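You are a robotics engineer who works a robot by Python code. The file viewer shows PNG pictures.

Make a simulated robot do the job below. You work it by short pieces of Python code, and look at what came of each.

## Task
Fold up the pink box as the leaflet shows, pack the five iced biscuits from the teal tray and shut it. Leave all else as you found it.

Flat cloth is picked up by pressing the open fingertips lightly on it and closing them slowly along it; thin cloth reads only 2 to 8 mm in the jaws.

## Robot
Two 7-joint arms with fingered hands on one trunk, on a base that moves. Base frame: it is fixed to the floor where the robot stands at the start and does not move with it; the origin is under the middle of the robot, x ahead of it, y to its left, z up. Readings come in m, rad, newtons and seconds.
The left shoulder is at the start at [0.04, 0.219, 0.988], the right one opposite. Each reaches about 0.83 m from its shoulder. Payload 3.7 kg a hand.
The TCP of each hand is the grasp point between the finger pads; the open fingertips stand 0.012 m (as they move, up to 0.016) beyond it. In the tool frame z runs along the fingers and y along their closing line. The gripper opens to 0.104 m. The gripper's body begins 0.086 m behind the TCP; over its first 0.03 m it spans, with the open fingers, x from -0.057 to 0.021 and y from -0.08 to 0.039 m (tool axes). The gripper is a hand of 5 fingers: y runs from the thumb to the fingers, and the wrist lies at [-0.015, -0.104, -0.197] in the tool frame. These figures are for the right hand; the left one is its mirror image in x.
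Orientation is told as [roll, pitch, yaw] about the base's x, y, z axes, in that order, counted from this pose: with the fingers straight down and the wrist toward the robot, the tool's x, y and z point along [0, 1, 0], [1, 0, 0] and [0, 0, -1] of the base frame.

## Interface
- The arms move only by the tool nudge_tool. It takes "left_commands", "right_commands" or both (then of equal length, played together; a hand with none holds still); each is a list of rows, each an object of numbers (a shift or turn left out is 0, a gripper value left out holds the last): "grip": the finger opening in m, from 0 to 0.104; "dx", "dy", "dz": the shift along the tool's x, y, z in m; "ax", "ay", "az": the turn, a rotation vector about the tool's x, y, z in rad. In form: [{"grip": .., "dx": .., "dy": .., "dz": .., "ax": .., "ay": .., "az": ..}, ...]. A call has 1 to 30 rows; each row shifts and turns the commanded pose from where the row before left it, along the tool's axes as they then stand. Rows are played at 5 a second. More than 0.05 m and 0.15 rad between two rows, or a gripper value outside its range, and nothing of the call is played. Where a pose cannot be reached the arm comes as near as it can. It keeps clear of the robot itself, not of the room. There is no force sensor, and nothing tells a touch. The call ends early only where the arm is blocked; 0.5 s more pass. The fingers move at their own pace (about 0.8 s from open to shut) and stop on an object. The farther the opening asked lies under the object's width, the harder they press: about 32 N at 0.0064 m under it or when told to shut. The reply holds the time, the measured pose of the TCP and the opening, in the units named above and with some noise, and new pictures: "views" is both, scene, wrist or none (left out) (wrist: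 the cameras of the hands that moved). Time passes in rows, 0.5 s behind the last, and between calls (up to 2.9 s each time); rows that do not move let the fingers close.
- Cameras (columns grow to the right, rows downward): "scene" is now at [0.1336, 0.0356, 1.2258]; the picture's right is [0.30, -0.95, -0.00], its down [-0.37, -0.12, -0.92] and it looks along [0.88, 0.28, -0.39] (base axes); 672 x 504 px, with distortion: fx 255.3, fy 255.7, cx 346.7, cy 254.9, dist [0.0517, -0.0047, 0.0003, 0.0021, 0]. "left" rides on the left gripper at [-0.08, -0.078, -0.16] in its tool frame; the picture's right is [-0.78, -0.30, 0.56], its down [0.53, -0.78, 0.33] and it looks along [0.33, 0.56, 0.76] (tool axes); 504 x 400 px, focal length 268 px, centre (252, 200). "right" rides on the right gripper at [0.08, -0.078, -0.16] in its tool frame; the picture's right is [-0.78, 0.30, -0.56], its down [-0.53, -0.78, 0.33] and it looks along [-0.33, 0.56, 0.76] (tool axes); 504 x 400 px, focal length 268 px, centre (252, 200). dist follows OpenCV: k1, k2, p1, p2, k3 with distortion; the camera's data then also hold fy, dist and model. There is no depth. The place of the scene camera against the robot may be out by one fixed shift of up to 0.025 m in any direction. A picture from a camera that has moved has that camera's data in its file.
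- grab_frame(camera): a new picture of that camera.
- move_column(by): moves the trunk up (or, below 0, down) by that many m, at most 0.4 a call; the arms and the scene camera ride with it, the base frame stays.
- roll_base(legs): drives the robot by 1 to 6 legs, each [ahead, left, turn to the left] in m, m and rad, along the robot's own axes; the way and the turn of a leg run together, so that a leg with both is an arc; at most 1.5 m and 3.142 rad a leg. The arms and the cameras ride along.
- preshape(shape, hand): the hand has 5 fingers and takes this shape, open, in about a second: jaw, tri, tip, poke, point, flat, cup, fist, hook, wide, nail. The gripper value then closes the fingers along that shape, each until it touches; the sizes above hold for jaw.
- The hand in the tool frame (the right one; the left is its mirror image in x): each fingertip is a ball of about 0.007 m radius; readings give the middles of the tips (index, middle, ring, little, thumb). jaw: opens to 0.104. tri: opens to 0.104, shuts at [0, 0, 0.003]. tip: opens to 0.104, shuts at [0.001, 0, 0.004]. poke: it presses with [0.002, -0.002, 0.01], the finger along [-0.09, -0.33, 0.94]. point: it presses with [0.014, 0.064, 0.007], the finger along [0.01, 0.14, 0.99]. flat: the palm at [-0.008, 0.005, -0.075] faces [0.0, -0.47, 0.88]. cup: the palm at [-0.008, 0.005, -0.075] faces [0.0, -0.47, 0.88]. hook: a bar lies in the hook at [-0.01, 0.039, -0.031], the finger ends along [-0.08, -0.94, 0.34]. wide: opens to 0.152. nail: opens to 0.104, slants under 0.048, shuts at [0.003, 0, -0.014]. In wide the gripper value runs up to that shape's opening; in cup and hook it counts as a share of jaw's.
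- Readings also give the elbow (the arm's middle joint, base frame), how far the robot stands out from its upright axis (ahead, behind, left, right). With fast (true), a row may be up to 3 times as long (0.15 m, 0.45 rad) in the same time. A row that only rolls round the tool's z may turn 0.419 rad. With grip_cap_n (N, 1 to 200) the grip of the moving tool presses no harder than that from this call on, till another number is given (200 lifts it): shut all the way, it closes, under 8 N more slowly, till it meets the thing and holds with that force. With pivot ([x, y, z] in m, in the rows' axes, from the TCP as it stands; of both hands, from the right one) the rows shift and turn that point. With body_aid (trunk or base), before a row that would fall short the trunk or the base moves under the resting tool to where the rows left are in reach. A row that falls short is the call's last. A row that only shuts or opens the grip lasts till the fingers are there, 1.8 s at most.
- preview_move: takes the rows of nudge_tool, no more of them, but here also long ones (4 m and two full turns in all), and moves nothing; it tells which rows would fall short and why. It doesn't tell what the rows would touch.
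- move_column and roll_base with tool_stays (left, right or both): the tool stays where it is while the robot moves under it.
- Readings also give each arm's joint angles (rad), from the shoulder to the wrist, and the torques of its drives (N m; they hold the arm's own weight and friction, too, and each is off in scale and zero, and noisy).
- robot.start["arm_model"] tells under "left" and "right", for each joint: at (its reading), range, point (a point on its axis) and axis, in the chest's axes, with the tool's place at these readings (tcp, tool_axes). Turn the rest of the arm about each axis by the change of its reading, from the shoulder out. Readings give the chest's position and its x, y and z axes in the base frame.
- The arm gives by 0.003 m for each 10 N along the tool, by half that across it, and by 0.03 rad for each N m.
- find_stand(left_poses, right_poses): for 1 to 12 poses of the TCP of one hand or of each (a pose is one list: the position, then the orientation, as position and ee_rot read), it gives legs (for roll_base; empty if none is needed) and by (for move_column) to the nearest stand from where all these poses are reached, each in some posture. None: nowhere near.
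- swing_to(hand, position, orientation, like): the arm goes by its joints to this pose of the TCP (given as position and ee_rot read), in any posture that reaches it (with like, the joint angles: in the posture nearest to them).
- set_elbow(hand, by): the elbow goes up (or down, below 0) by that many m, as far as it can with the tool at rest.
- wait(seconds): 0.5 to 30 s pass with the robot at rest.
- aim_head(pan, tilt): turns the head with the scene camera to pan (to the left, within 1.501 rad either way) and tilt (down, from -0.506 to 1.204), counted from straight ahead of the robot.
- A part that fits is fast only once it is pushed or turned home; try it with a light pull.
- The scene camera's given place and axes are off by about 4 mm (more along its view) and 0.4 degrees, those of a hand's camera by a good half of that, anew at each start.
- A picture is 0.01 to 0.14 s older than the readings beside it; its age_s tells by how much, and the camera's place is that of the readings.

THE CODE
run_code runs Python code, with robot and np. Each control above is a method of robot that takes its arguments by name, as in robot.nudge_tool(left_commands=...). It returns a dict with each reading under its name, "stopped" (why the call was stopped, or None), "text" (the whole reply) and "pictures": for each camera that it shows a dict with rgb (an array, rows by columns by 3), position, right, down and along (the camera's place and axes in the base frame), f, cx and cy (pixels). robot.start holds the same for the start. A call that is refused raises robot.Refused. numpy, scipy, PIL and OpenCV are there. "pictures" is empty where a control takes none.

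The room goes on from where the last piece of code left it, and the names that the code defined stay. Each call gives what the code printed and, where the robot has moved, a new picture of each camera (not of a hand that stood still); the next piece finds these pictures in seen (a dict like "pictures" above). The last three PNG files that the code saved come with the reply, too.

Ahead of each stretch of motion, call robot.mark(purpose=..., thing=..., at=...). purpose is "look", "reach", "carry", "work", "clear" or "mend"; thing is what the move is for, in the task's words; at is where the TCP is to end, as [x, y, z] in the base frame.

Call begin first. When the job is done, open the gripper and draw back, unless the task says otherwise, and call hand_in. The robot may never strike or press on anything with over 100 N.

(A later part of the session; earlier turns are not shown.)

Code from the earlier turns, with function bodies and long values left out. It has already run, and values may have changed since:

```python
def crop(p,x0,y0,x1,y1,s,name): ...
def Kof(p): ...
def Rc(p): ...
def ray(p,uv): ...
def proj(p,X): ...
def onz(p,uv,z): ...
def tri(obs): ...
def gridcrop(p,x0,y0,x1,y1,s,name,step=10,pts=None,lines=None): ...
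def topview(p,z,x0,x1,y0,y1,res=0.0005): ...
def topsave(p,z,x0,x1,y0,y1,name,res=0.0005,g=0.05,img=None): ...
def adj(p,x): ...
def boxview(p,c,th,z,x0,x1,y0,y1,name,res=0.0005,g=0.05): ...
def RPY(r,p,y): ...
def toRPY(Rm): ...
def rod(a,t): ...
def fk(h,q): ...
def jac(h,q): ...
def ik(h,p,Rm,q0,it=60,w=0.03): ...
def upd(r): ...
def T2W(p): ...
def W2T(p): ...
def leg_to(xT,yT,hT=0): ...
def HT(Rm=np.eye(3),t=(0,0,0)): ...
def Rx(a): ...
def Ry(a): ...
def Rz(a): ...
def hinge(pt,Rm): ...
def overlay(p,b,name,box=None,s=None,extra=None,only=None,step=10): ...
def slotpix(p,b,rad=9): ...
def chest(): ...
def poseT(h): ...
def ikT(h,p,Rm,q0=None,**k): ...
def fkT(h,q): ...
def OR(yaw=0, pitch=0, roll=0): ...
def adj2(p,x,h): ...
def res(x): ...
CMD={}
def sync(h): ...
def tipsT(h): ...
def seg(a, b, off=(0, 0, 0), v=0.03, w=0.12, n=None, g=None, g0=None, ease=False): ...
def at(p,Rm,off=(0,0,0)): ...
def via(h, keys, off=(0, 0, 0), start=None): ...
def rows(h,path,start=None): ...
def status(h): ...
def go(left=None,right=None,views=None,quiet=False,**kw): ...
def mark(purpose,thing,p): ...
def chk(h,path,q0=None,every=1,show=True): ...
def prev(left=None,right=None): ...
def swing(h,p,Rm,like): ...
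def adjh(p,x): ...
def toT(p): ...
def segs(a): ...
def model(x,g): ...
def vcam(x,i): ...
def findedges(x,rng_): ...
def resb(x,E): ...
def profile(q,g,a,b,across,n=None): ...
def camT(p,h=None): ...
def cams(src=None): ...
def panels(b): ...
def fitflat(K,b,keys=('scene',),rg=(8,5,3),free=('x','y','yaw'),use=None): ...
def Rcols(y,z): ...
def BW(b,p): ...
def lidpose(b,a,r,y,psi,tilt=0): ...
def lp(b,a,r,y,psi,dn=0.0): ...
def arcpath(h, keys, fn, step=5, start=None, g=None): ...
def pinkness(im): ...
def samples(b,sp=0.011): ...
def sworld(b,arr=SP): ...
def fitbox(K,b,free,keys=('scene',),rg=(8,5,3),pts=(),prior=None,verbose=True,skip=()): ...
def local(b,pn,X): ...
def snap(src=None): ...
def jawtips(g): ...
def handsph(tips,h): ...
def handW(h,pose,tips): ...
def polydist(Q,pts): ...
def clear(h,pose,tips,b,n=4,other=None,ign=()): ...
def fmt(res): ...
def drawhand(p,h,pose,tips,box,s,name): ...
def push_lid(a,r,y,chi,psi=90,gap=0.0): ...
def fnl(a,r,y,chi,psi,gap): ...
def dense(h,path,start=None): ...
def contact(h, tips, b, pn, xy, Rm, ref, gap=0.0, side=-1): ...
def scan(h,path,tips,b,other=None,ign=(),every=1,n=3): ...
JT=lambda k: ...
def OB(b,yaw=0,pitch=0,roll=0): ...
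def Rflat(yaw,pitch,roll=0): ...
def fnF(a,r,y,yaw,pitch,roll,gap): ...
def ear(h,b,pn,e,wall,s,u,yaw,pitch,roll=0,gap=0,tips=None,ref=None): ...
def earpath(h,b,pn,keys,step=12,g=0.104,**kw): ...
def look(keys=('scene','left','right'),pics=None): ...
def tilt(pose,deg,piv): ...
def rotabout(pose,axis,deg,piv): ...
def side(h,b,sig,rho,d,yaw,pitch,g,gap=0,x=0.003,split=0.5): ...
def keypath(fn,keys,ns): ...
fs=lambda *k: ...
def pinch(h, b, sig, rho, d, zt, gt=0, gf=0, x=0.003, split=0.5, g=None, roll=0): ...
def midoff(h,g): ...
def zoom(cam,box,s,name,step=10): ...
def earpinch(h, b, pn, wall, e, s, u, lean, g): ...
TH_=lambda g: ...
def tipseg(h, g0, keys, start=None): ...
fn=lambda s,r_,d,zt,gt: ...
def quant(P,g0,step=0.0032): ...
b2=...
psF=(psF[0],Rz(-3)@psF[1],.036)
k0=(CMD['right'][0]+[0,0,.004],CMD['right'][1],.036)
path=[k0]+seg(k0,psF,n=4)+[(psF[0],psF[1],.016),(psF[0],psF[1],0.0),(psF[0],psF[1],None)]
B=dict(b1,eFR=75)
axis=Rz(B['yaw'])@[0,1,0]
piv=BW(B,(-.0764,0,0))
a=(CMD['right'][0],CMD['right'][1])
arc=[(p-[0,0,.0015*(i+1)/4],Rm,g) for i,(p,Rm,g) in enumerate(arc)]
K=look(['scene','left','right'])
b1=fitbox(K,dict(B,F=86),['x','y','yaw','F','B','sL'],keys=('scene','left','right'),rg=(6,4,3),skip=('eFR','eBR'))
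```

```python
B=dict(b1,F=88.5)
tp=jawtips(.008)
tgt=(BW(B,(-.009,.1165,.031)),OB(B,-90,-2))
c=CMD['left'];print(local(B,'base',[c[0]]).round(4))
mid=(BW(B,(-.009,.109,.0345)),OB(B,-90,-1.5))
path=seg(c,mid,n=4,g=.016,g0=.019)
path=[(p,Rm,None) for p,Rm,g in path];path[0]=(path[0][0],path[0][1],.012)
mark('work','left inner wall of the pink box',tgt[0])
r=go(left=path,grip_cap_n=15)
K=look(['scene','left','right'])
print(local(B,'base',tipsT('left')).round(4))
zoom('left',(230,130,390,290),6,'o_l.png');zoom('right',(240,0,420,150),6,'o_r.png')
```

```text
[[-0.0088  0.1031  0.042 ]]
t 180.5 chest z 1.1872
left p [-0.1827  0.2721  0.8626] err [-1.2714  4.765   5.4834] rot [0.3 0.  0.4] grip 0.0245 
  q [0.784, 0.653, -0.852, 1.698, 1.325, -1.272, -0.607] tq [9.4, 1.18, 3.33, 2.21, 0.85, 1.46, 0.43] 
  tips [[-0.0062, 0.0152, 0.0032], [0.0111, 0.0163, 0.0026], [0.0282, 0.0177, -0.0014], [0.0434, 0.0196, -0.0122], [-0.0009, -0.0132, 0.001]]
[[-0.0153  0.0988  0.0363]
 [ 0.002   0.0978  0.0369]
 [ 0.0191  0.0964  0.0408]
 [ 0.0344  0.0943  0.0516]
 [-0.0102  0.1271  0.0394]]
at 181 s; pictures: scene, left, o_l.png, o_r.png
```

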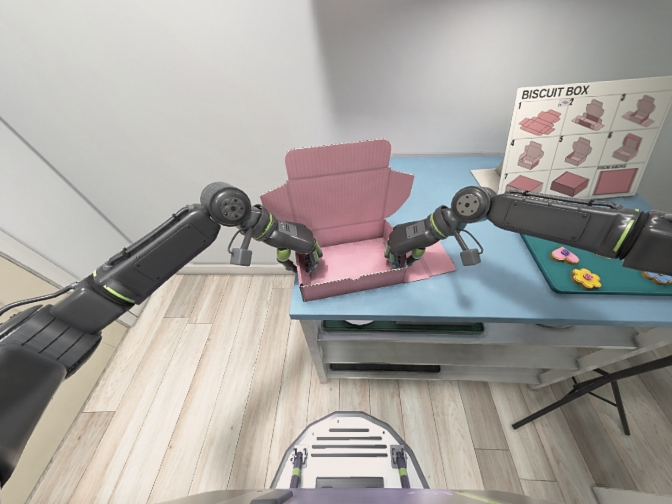

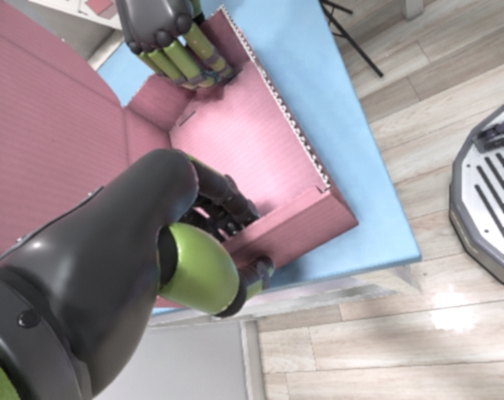

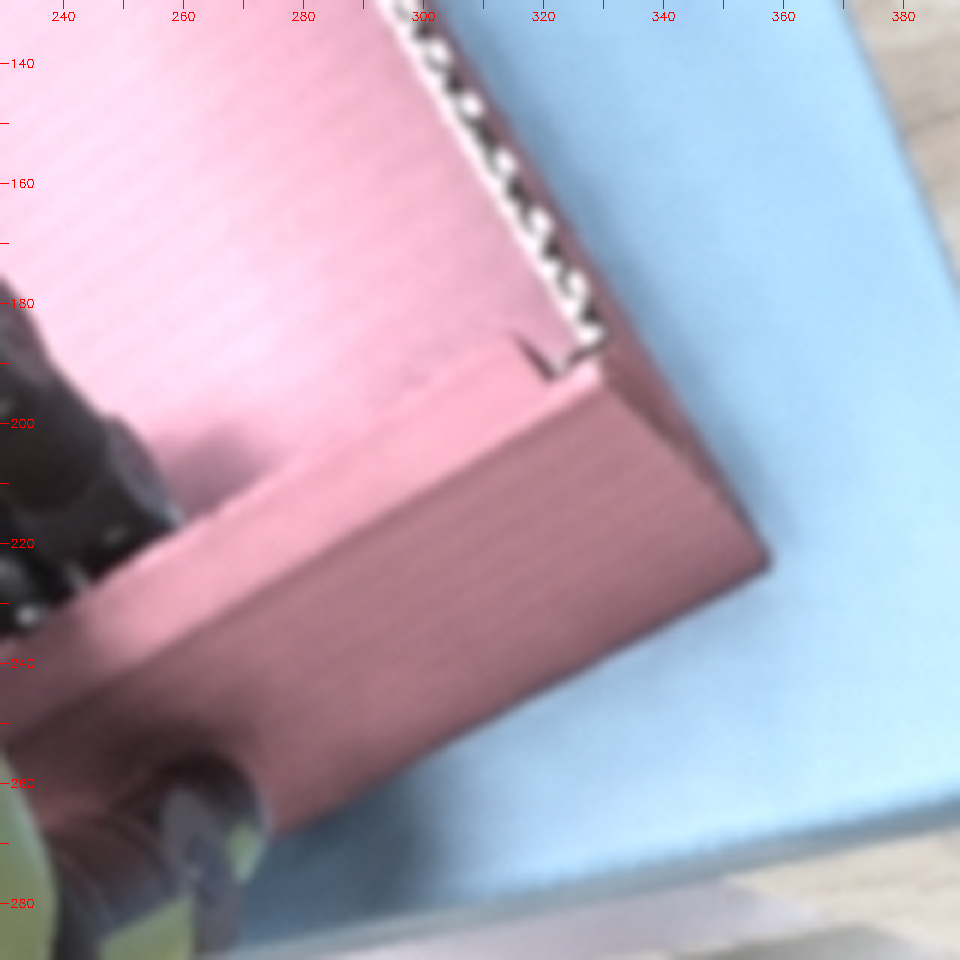

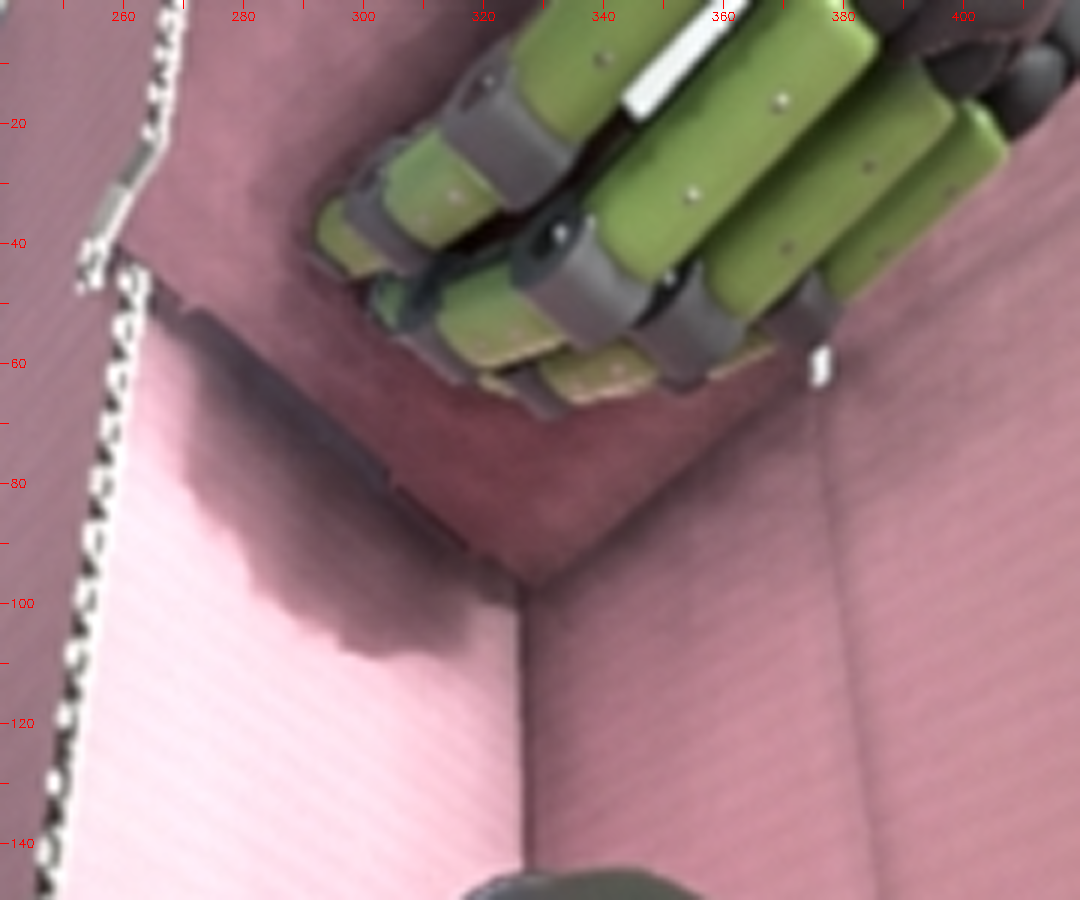

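```python
tgt=(BW(B,(-.009,.1155,.0375)),OB(B,-90,-1))
path=seg(CMD['left'],tgt,n=3);path[0]=(path[0][0],path[0][1],0.0);path+=[(tgt[0],tgt[1],None)]*3
mark('work','left inner wall of the pink box',tgt[0])
r=go(left=path,grip_cap_n=25);print(r['text'][-600:])
K=look(['scene','left','right'])
print(local(B,'base',tipsT('left')).round(4))
zoom('left',(230,130,390,290),6,'o_l.png');zoom('right',(240,0,420,150),6,'o_r.png')
```

```text
t 181.9 chest z 1.1878
left p [-0.1832  0.2752  0.8614] err [-0.3037  1.529   1.2834] rot [ 0.3  0.3 -0.1] grip 0.0147 
  q [0.773, 0.668, -0.841, 1.702, 1.347, -1.267, -0.63] tq [11.23, 2.69, 4.7, 3.15, 1.0, 0.66, 0.47] 
  tips [[-0.0072, 0.013, 0.0029], [0.0114, 0.0123, 0.0033], [0.0267, 0.0138, -0.0011], [0.0421, 0.013, -0.0127], [-0.0011, -0.0072, 0.0006]]
0.0027, 0.0001], [-0.0423, 0.0018, -0.012], [-0.0001, -0.008, 0.0022]]
right_joint angles: [1.306, 0.74, -1.672, 1.518, 1.881, -0.799, -1.007]
right_joint torques: [13.73, -0.33, 8.1, 2.25, 0.8, 0.86, -0.15]
right_elbow: [0.4808, -0.2222, 1.1187]
left joints allow a turn about the tool's z of: [2.618, -1.92]
trunk travel left (down, up): [-0.427, 0.045]
robot x, y, heading: [0.108, 0.1181, 0.249]
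stands out: [0.548, 0.326, 0.484, 0.488]
chest position: [0.1103, 0.1171, 1.1878]
chest axes: [[0.9695, 0.2452, -0.0022], [-0.2452, 0.9695, 0.0001], [0.0022, 0.0005, 1.0]]
head pan, tilt: [0.0, 0.901]
[[-0.0162  0.1041  0.0356]
 [ 0.0024  0.1048  0.0352]
 [ 0.0177  0.1032  0.0395]
 [ 0.0332  0.1037  0.051 ]
 [-0.0101  0.1243  0.0384]]
at 182 s; pictures: scene, left, o_l.png, o_r.png
```

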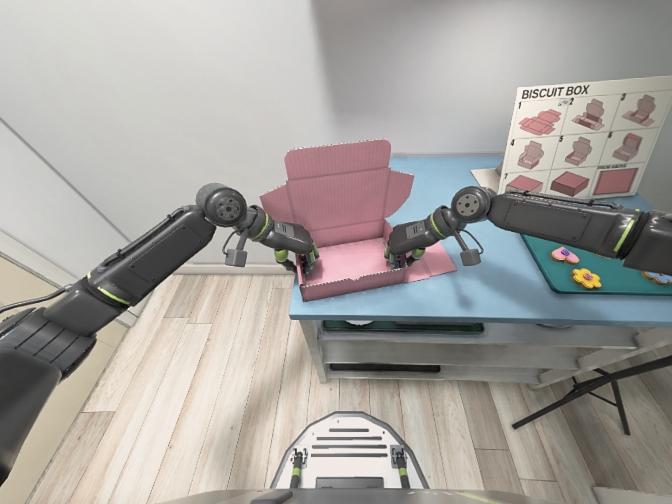

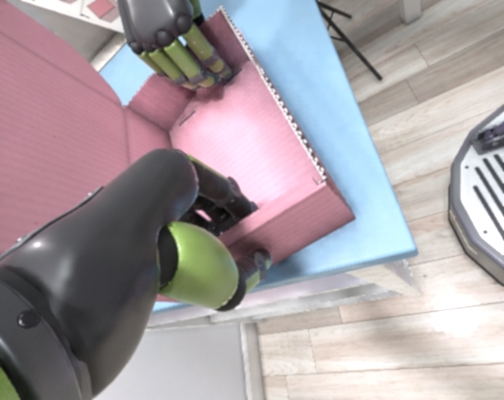

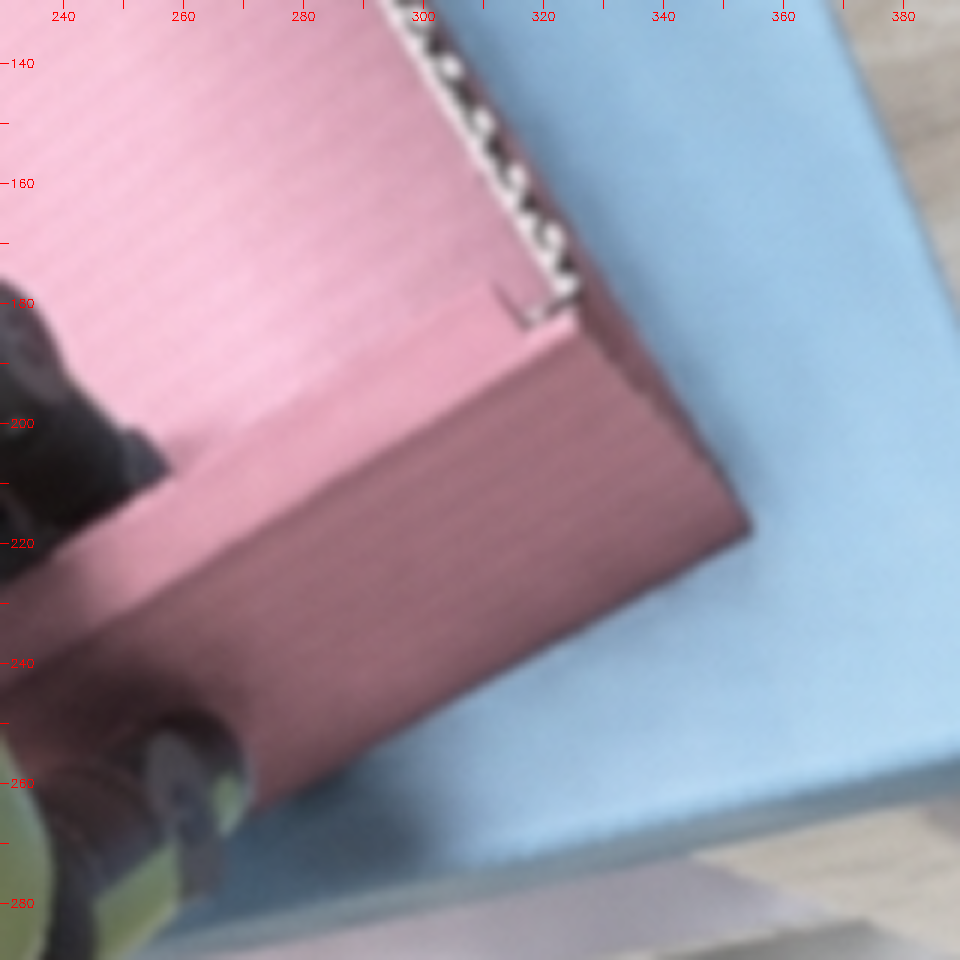

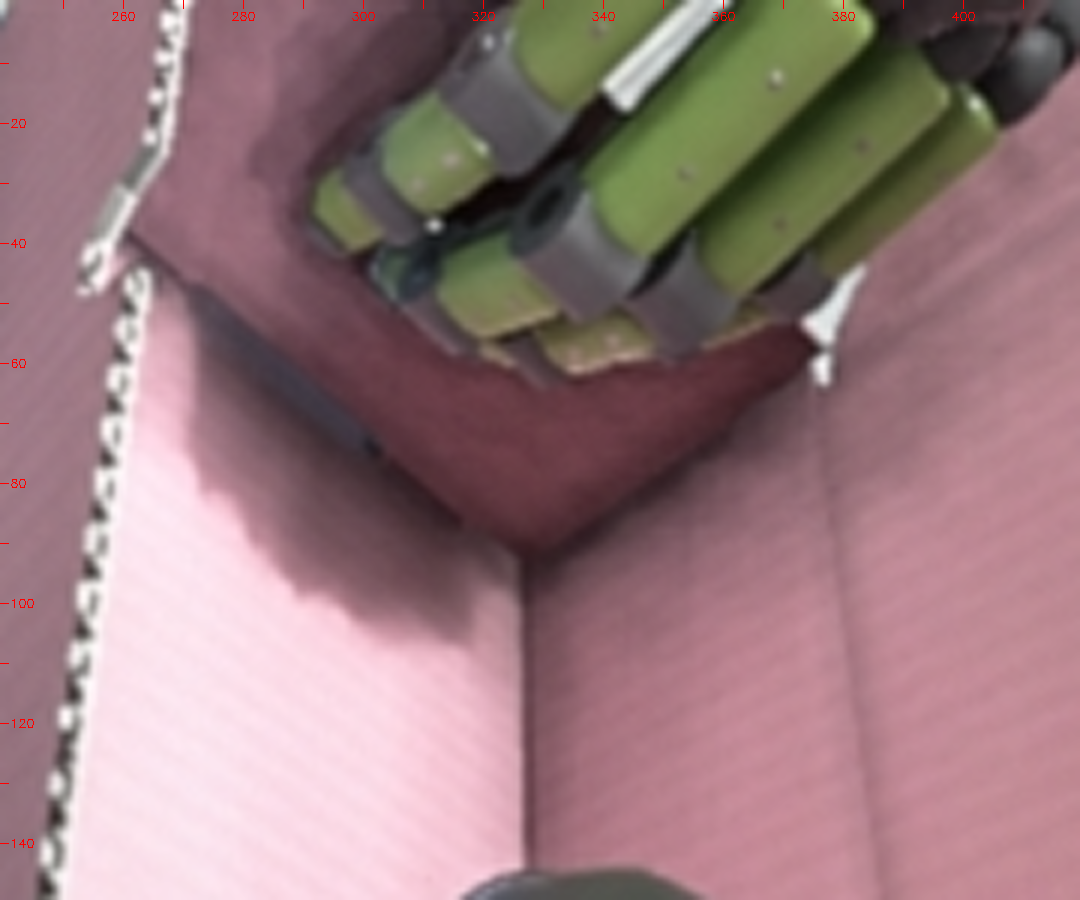

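```python
print(r['text'][:700]);print([k for k in r.keys()])
c=CMD['left'];dn=(c[0]+[0,0,-.009],c[1])
mark('work','tabs of the left inner wall',dn[0])
r=go(left=seg(c,dn,n=3)+[(dn[0],dn[1],None)]);print(r['text'][:500])
K=look(['scene','left','right'])
print(local(B,'base',tipsT('left')).round(4))
zoom('left',(230,130,390,290),6,'o_l.png');zoom('right',(240,0,420,150),6,'o_r.png')
```

```text
time_s: 181.9
left_position: [0.5274, 0.3461, 0.8614]
left_ee_rot: [-0.004, 0.023, -1.107]
left_grip_width: 0.0147
left_shape: jaw
left_fingertips: [[-0.0072, 0.013, 0.0029], [0.0114, 0.0123, 0.0033], [0.0267, 0.0138, -0.0011], [0.0421, 0.013, -0.0127], [-0.0011, -0.0072, 0.0006]]
left_joint angles: [0.773, 0.668, -0.841, 1.702, 1.347, -1.267, -0.63]
left_joint torques: [11.23, 2.69, 4.7, 3.15, 1.0, 0.66, 0.47]
left_elbow: [0.2313, 0.5649, 1.0115]
right_position: [0.6165, 0.1165, 0.835]
right_ee_rot: [-0.078, 0.008, 1.78]
right_grip_width: 0.0
right_shape: jaw
right_fingertips: [[0.0055, 0.0038, 0.0025], [-0.0112, 0.0047, 0.0042], [-0.0283, 0.0027, 0.0001], [-0.0423, 0.0018, -0.012], [-0.000
['stopped', 'text', 'time_s', 'left_position', 'left_ee_rot', 'left_grip_width', 'left_shape', 'left_fingertips', 'left_joint angles', 'left_joint torques', 'left_elbow', 'right_position', 'right_ee_rot', 'right_grip_width', 'right_shape', 'right_fingertips', 'right_joint angles', 'right_joint torques', 'right_elbow', "left joints allow a turn about the tool's z of", 'trunk travel left (down, up)', 'robot x, y, heading', 'stands out', 'chest position', 'chest axes', 'head pan, tilt', 'pictures']
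t 182.9 chest z 1.1868
left p [-0.1835  0.2767  0.8611] err [-0.5502  3.032   9.9834] rot [-0.  -0.2 -0.1] grip 0.0146 
  q [0.77, 0.665, -0.841, 1.693, 1.347, -1.258, -0.642] tq [6.83, 2.04, 0.89, 0.04, -0.17, 0.41, 0.27] 
  tips [[-0.0074, 0.0121, 0.003], [0.0108, 0.0132, 0.0017], [0.0265, 0.0133, -0.0012], [0.0421, 0.013, -0.0127], [-0.0014, -0.0084, 0.0002]]
time_s: 182.9
left_position: [0.5268, 0.3475, 0.8611]
left_ee_rot: [0.003, 0.016, -1.107]
left_grip_width: 0.0146
left_shape: jaw
left_fingertips: [[-0.0074, 0.0121, 0.003], [0.0108, 0.0132, 0.0017], [0.0265, 0.0133, -0.0012], [0.0421, 0.013, -0.0127], [-0.0014, -0.0084, 0.0002]]
left_joint angles: [0.77, 0.665, -0.841, 1.693, 1.347, -1.258, -0.642]
left_joint torques: [6.83, 2.04, 0.89, 0.04, -0.17, 0.41, 0.27]
left_elbow: [0.2312, 0.5638, 1.0117]
right_position: [0.6162, 0.1164, 0.835]
right_e
[[-0.0163  0.1065  0.0353]
 [ 0.0019  0.1054  0.0366]
 [ 0.0176  0.1052  0.0395]
 [ 0.0332  0.1053  0.0511]
 [-0.0103  0.127   0.0384]]
at 183 s; pictures: scene, o_l.png, o_r.png
```

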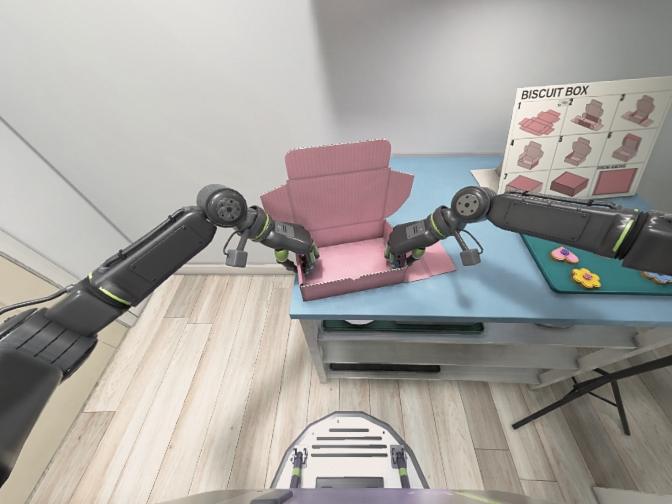

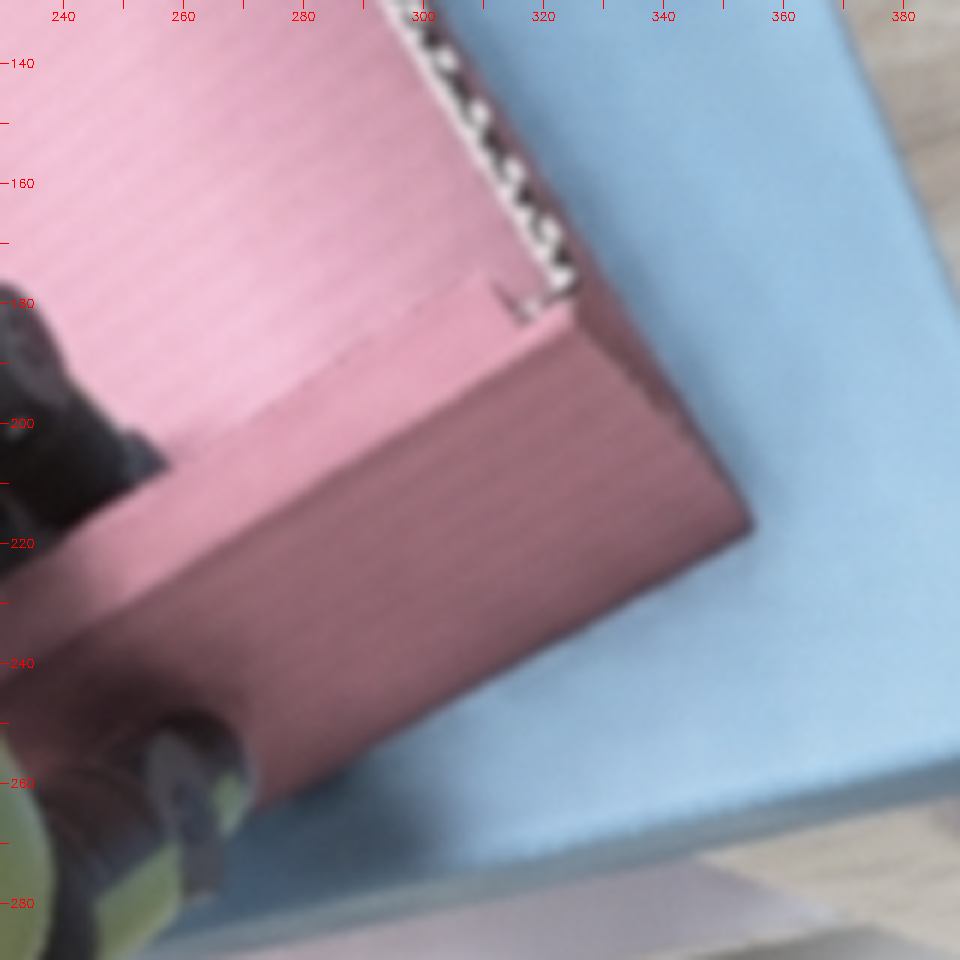

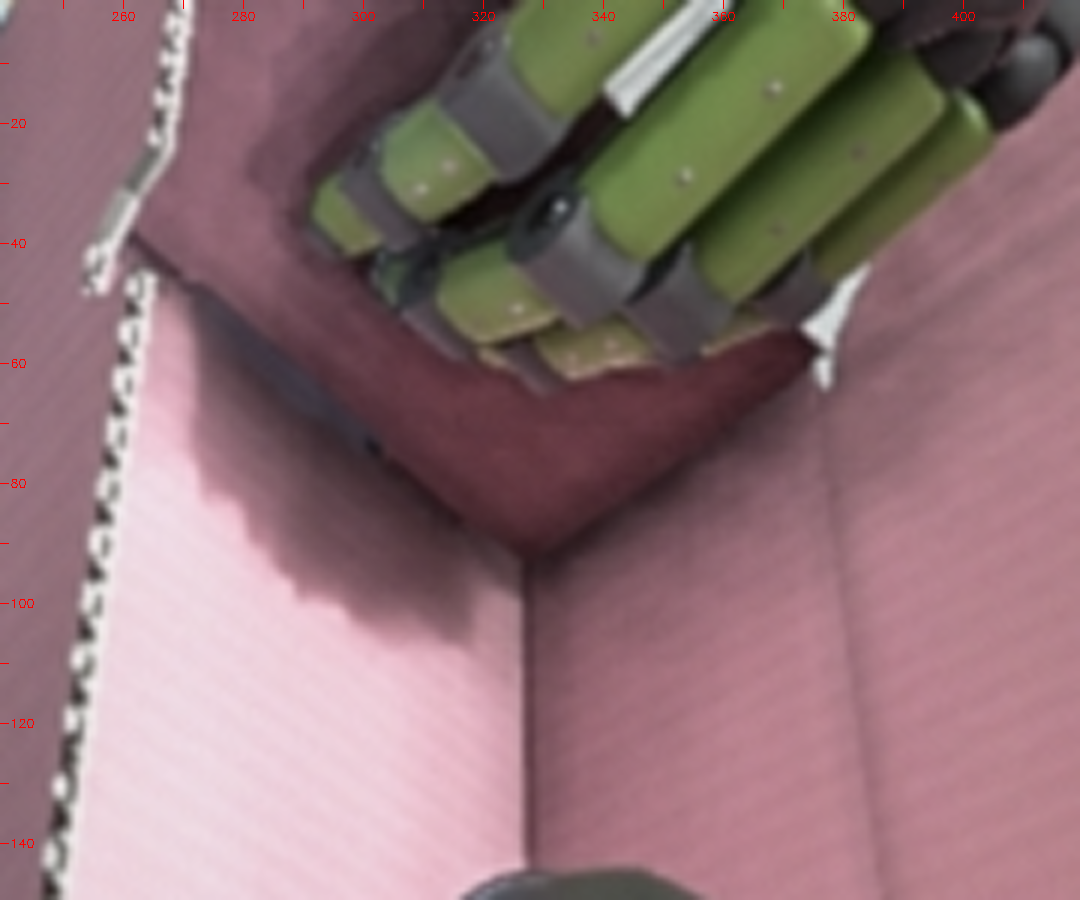

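```python
c=CMD['left'];a=(c[0]+[0,0,.009],c[1]);b_=(BW(B,(-.009,.1155,.047)),OB(B,-90,0))
path=seg(c,a,n=1)+[(a[0],a[1],.03)]+seg(a,b_,n=2)
mark('work','tabs of the left inner wall',b_[0])
r=go(left=path)
K=look(['scene','left','right'])
print(local(B,'base',tipsT('left')).round(4))
zoom('left',(200,130,390,320),5,'o_l.png');zoom('right',(240,0,420,150),6,'o_r.png');zoom('scene',(260,200,420,320),6,'o_s.png')
```

```text
t 184.8 chest z 1.1884
left p [-0.1835  0.2738  0.8708] err [-0.5426  0.1459  1.1834] rot [-0.1  0.5 -0.2] grip 0.0323 
  q [0.778, 0.672, -0.826, 1.712, 1.372, -1.272, -0.63] tq [11.72, 5.41, 5.65, 1.98, 0.21, 0.11, 0.35] 
  tips [[-0.0061, 0.0228, 0.0043], [0.0115, 0.0231, 0.0046], [0.0272, 0.0209, 0.0], [0.0423, 0.0247, -0.0122], [0.0005, -0.0236, 0.003]]
[[-0.0157  0.093   0.0439]
 [ 0.0019  0.0926  0.0435]
 [ 0.0176  0.0948  0.0479]
 [ 0.0328  0.0909  0.06  ]
 [-0.0089  0.1394  0.0452]]
at 185 s; pictures: scene, left, o_l.png, o_r.png, o_s.png
```

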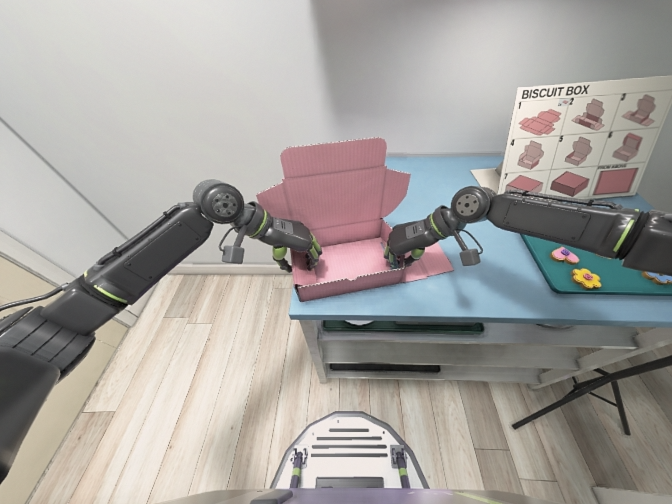

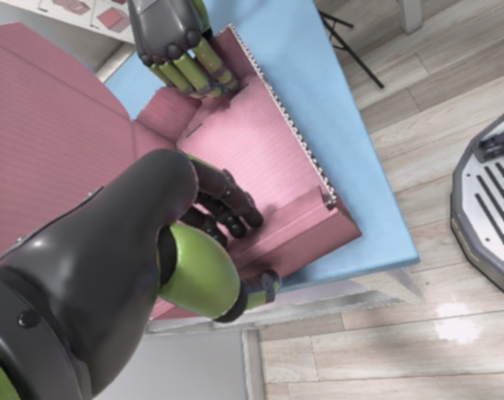

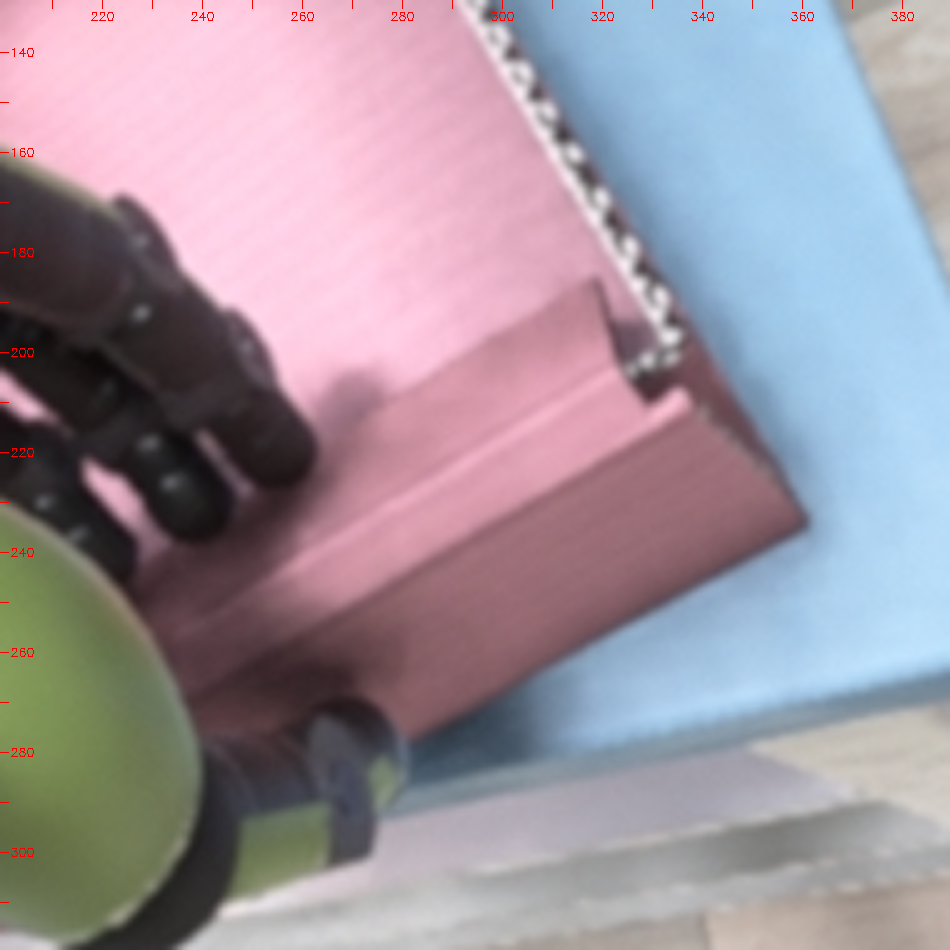

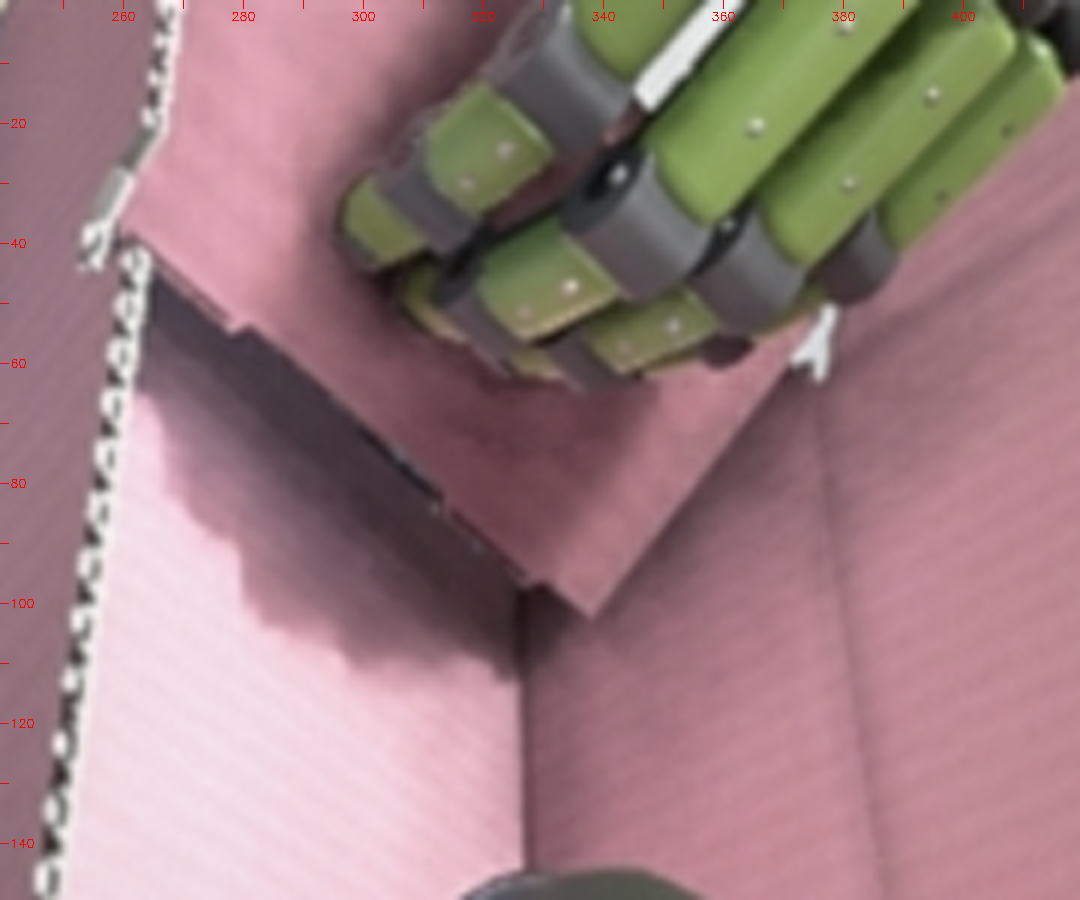

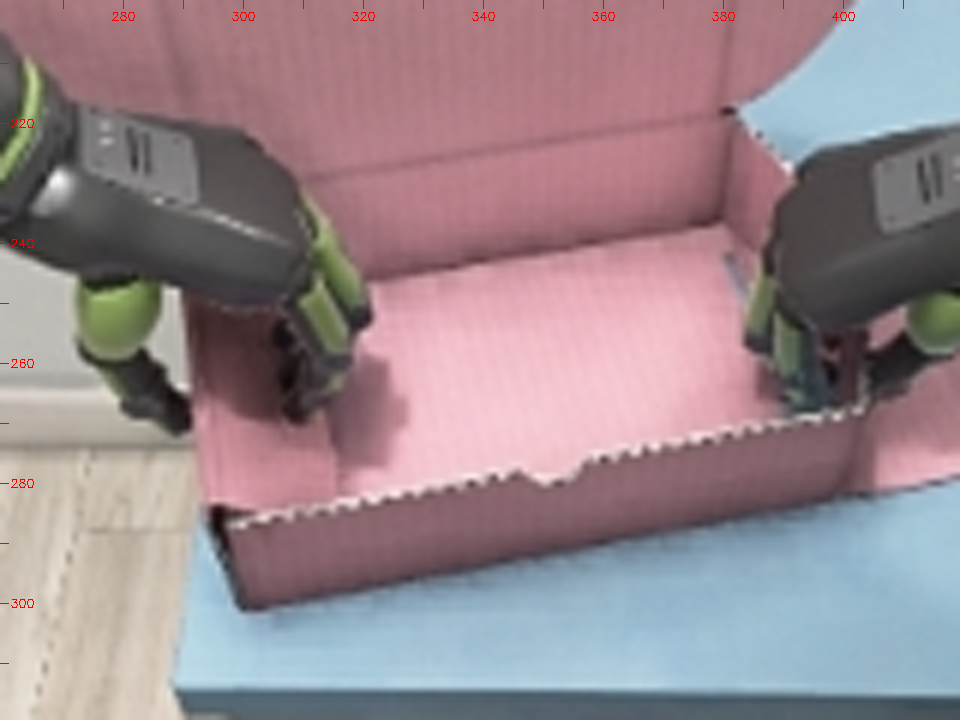

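```python
pts=[('left','iL',(-.071,.2632),(319,185.5)),('right','iL',(.071,.2632),(338,102.5)),('left','sL',(-.0775,.189),(338,210.5)),('left','sL',(-.0775,.12),(361,233.5))]
b1=fitbox(K,dict(B,sL=86,r1L=75,r2L=78),['x','y','yaw','F','B','sL','r1L','r2L'],keys=('scene','left','right'),rg=(5,4,3),pts=pts,skip=('eFR','eBR'))
overlay(K['right'],b1,'o_r.png',box=(240,0,420,150),s=6)
overlay(K['left'],b1,'o_l.png',box=(260,150,390,290),s=7)
print(local(b1,'base',tipsT('left')).round(4));print(local(b1,'iL',tipsT('left')).round(4));print(local(b1,'sL',tipsT('left')[4]).round(4));status('right')
```

```text
fit {'x': (-0.1481, 0.0001), 'y': (0.1685, 0.0002), 'yaw': (12.7, 0.1), 'F': (84.9, 0.2), 'B': (87.4, 0.1), 'sL': (85.7, 0.3), 'r1L': (66.8, 8.4), 'r2L': (79.4, 8.5)} {'scene': 140, 'left': 95, 'right': 60} 0.53
[[-0.0176  0.0878  0.0439]
 [-0.      0.0875  0.0435]
 [ 0.0157  0.0896  0.0479]
 [ 0.0309  0.0858  0.06  ]
 [-0.011   0.1342  0.0452]]
[[-0.0176  0.2378 -0.0067]
 [-0.      0.2383 -0.0067]
 [ 0.0157  0.2335 -0.0077]
 [ 0.0309  0.2264 -0.0182]
 [-0.011   0.2082  0.029 ]]
[[-0.011   0.1661 -0.0107]]
right p [-0.1521  0.0319  0.836 ] err [-0.207   0.294   0.7311] rot [-0.1 -0.   0. ] grip 0.0 
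  q [1.306, 0.738, -1.67, 1.518, 1.885, -0.798, -1.005] tq [13.88, 0.86, 7.53, 0.95, 0.15, 0.55, -0.34] 
  tips [[0.0057, 0.0039, 0.0043], [-0.0114, 0.004, 0.0032], [-0.0269, 0.0011, -0.0004], [-0.0423, 0.0018, -0.012], [0.0016, -0.0078, 0.0029]]
at 185 s; pictures: o_r.png, o_l.png
```

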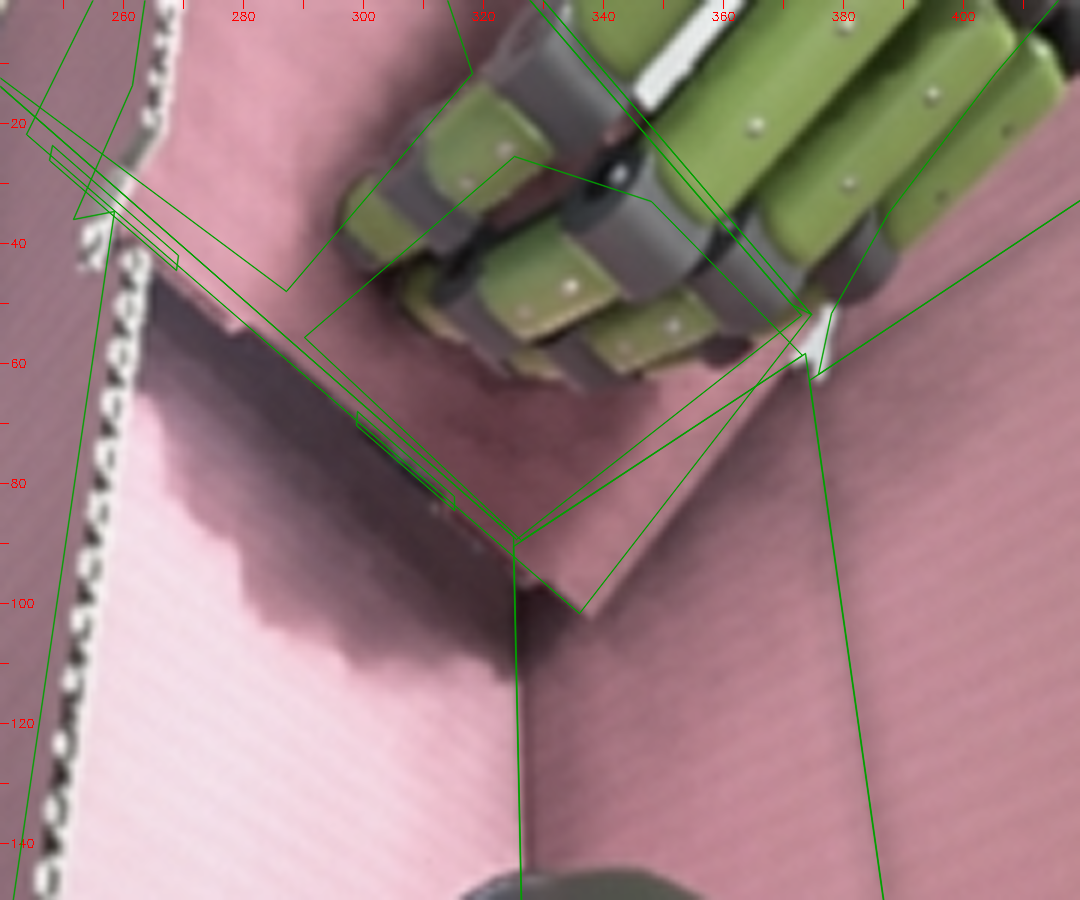

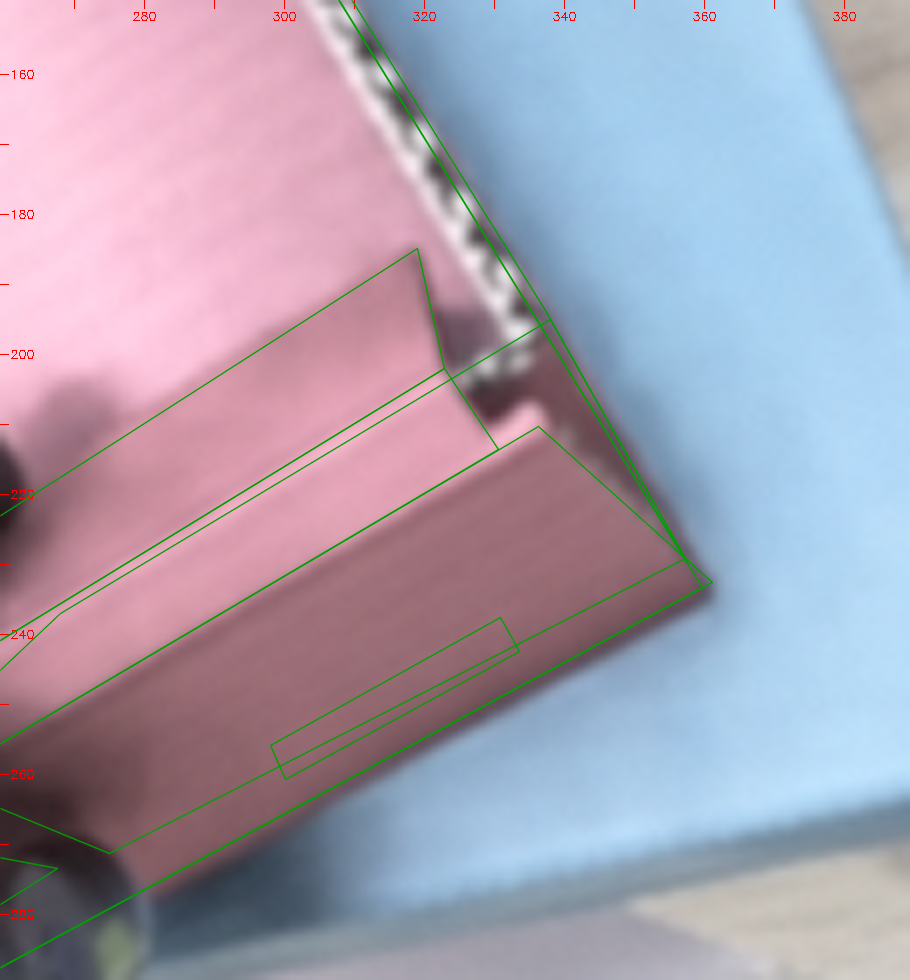

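```python
B=dict(b1,F=87.5)
tgt=(BW(B,(-.009,.1155,.037)),OB(B,-90,7))
path=seg(CMD['left'],tgt,n=5);path=[(p,Rm,g) for (p,Rm,_),g in zip(path,(.02,.012,0.0,None,None))]+[(tgt[0],tgt[1],None)]*3
mark('mend','left inner wall of the pink box',tgt[0])
r=go(left=path,grip_cap_n=20)
K=look(['scene','left','right'])
print(local(B,'base',tipsT('left')).round(4))
zoom('left',(280,150,380,250),10,'o_l.png',step=5);zoom('right',(250,20,390,110),8,'o_r.png',step=5)
```

```text
t 186.9 chest z 1.1875
left p [-0.1821  0.2806  0.8613] err [0.0411 1.4334 1.6834] rot [ 0.1  0.1 -0.2] grip 0.0166 
  q [0.686, 0.71, -0.759, 1.691, 1.464, -1.173, -0.764] tq [11.16, 4.19, 5.18, 2.82, 0.72, 0.91, 0.44] 
  tips [[-0.0061, 0.0125, 0.0021], [0.0114, 0.0133, 0.0018], [0.0281, 0.0139, 0.0004], [0.0423, 0.013, -0.0123], [-0.0001, -0.0099, 0.0008]]
[[-0.0148  0.1042  0.0381]
 [ 0.0027  0.1034  0.0385]
 [ 0.0194  0.1029  0.0399]
 [ 0.0336  0.1053  0.0524]
 [-0.0087  0.1266  0.0367]]
at 187 s; pictures: scene, left, o_l.png, o_r.png
```

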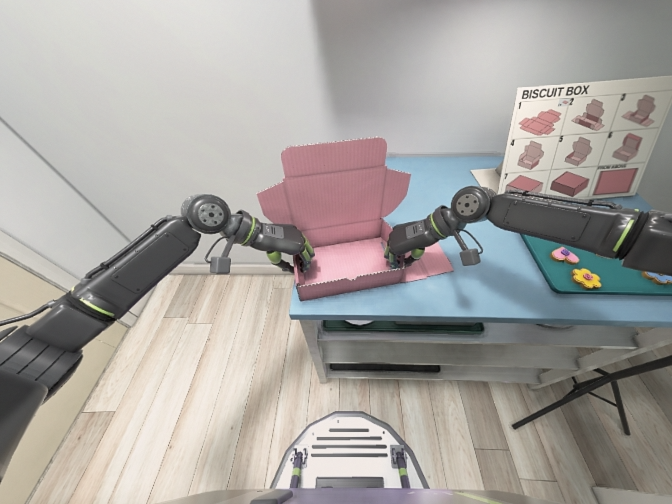

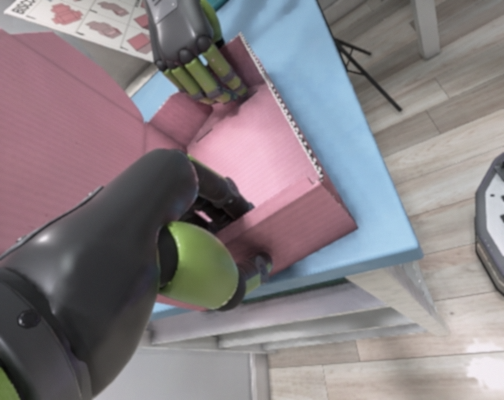

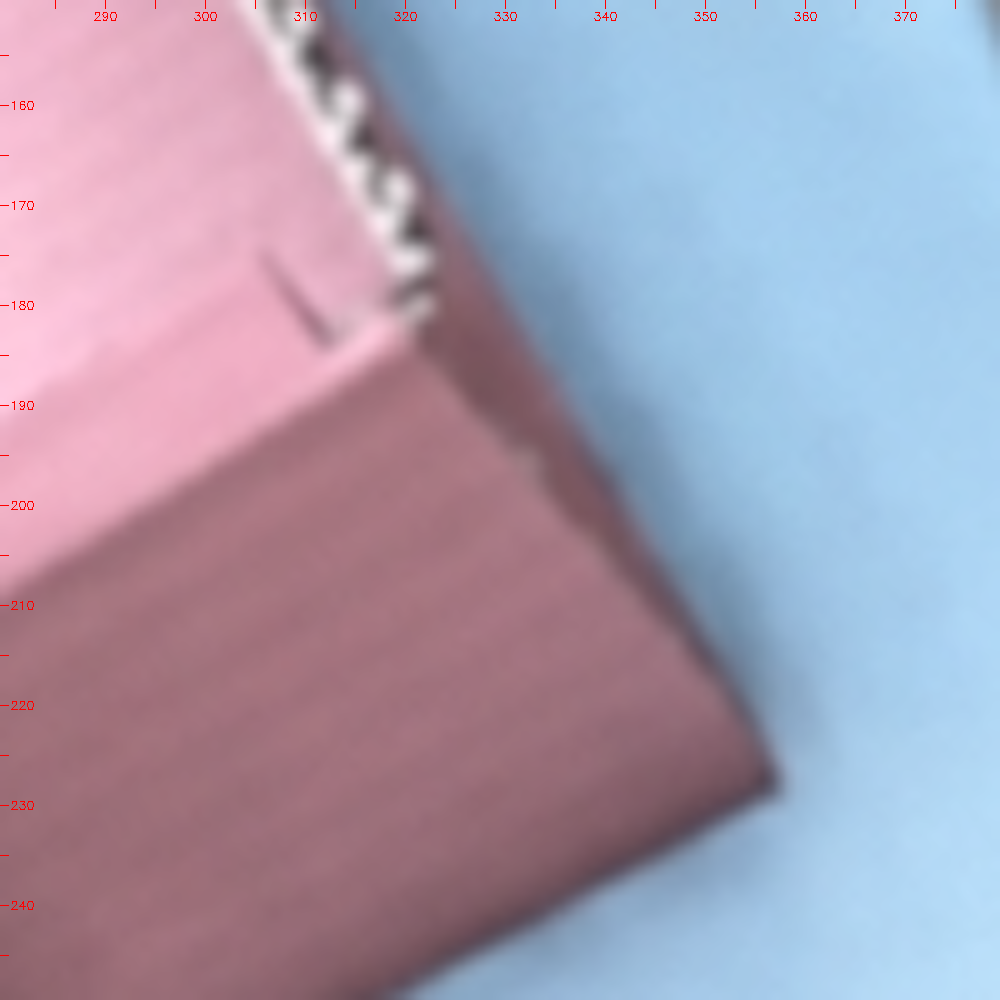

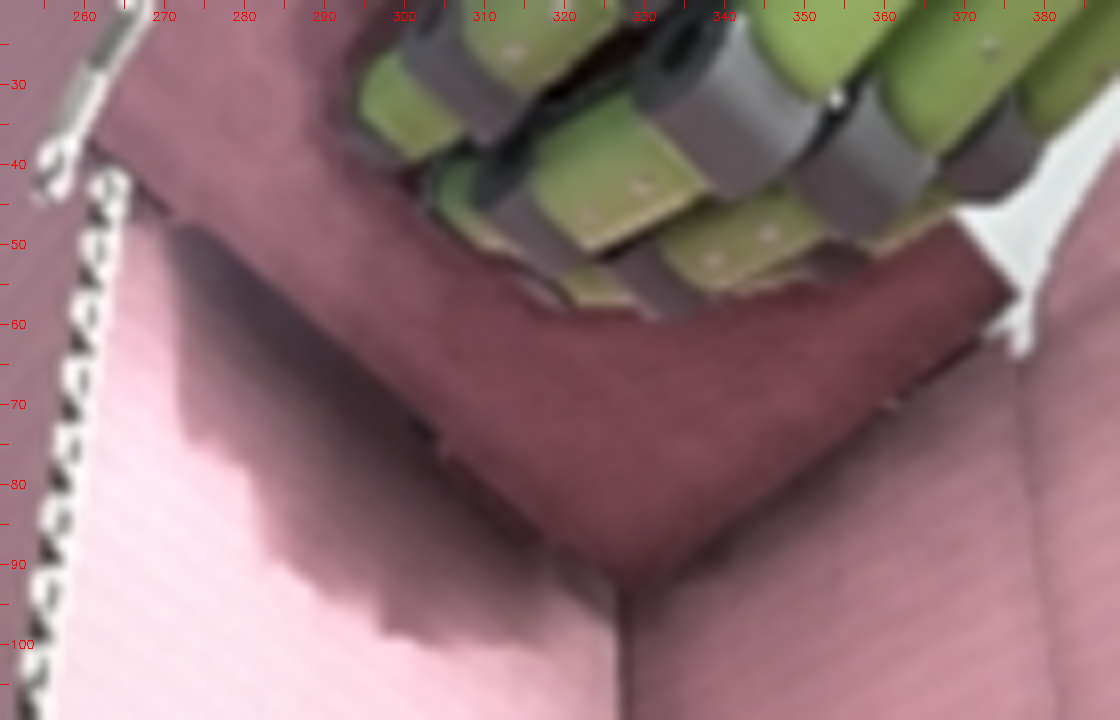

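```python
c=CMD['left'];ax=Rz(B['yaw'])@[1,0,0]
t2=(BW(B,(-.009,.1150,.027)),OB(B,-90,-12))
path=[(c[0],c[1],None)]*2+seg(c,t2,n=6)+[(t2[0],t2[1],None)]
mark('work','tabs of the left inner wall',t2[0])
r=go(left=path,grip_cap_n=26)
K=look(['scene','left','right'])
print(local(B,'base',tipsT('left')).round(4))
zoom('left',(280,150,380,250),10,'o_l.png',step=5);zoom('right',(250,20,390,110),8,'o_r.png',step=5)
```

```text
t 189.3 chest z 1.1878
left p [-0.1828  0.2798  0.8584] err [-0.7938  1.0705  8.7834] rot [-0.1 -0.2 -0.2] grip 0.0116 
  q [0.867, 0.602, -0.93, 1.663, 1.239, -1.403, -0.541] tq [6.6, 1.55, 0.59, -0.31, -0.46, 0.87, 0.31] 
  tips [[-0.0039, 0.0071, 0.0025], [0.0111, 0.0085, 0.0015], [0.0268, 0.0089, -0.0007], [0.0417, 0.0097, -0.0121], [-0.001, -0.0092, 0.0015]]
[[-0.0134  0.1098  0.0319]
 [ 0.0015  0.1082  0.0326]
 [ 0.0172  0.1073  0.0347]
 [ 0.0321  0.1041  0.0458]
 [-0.0105  0.1255  0.0362]]
at 189 s; pictures: scene, left, o_l.png, o_r.png
```

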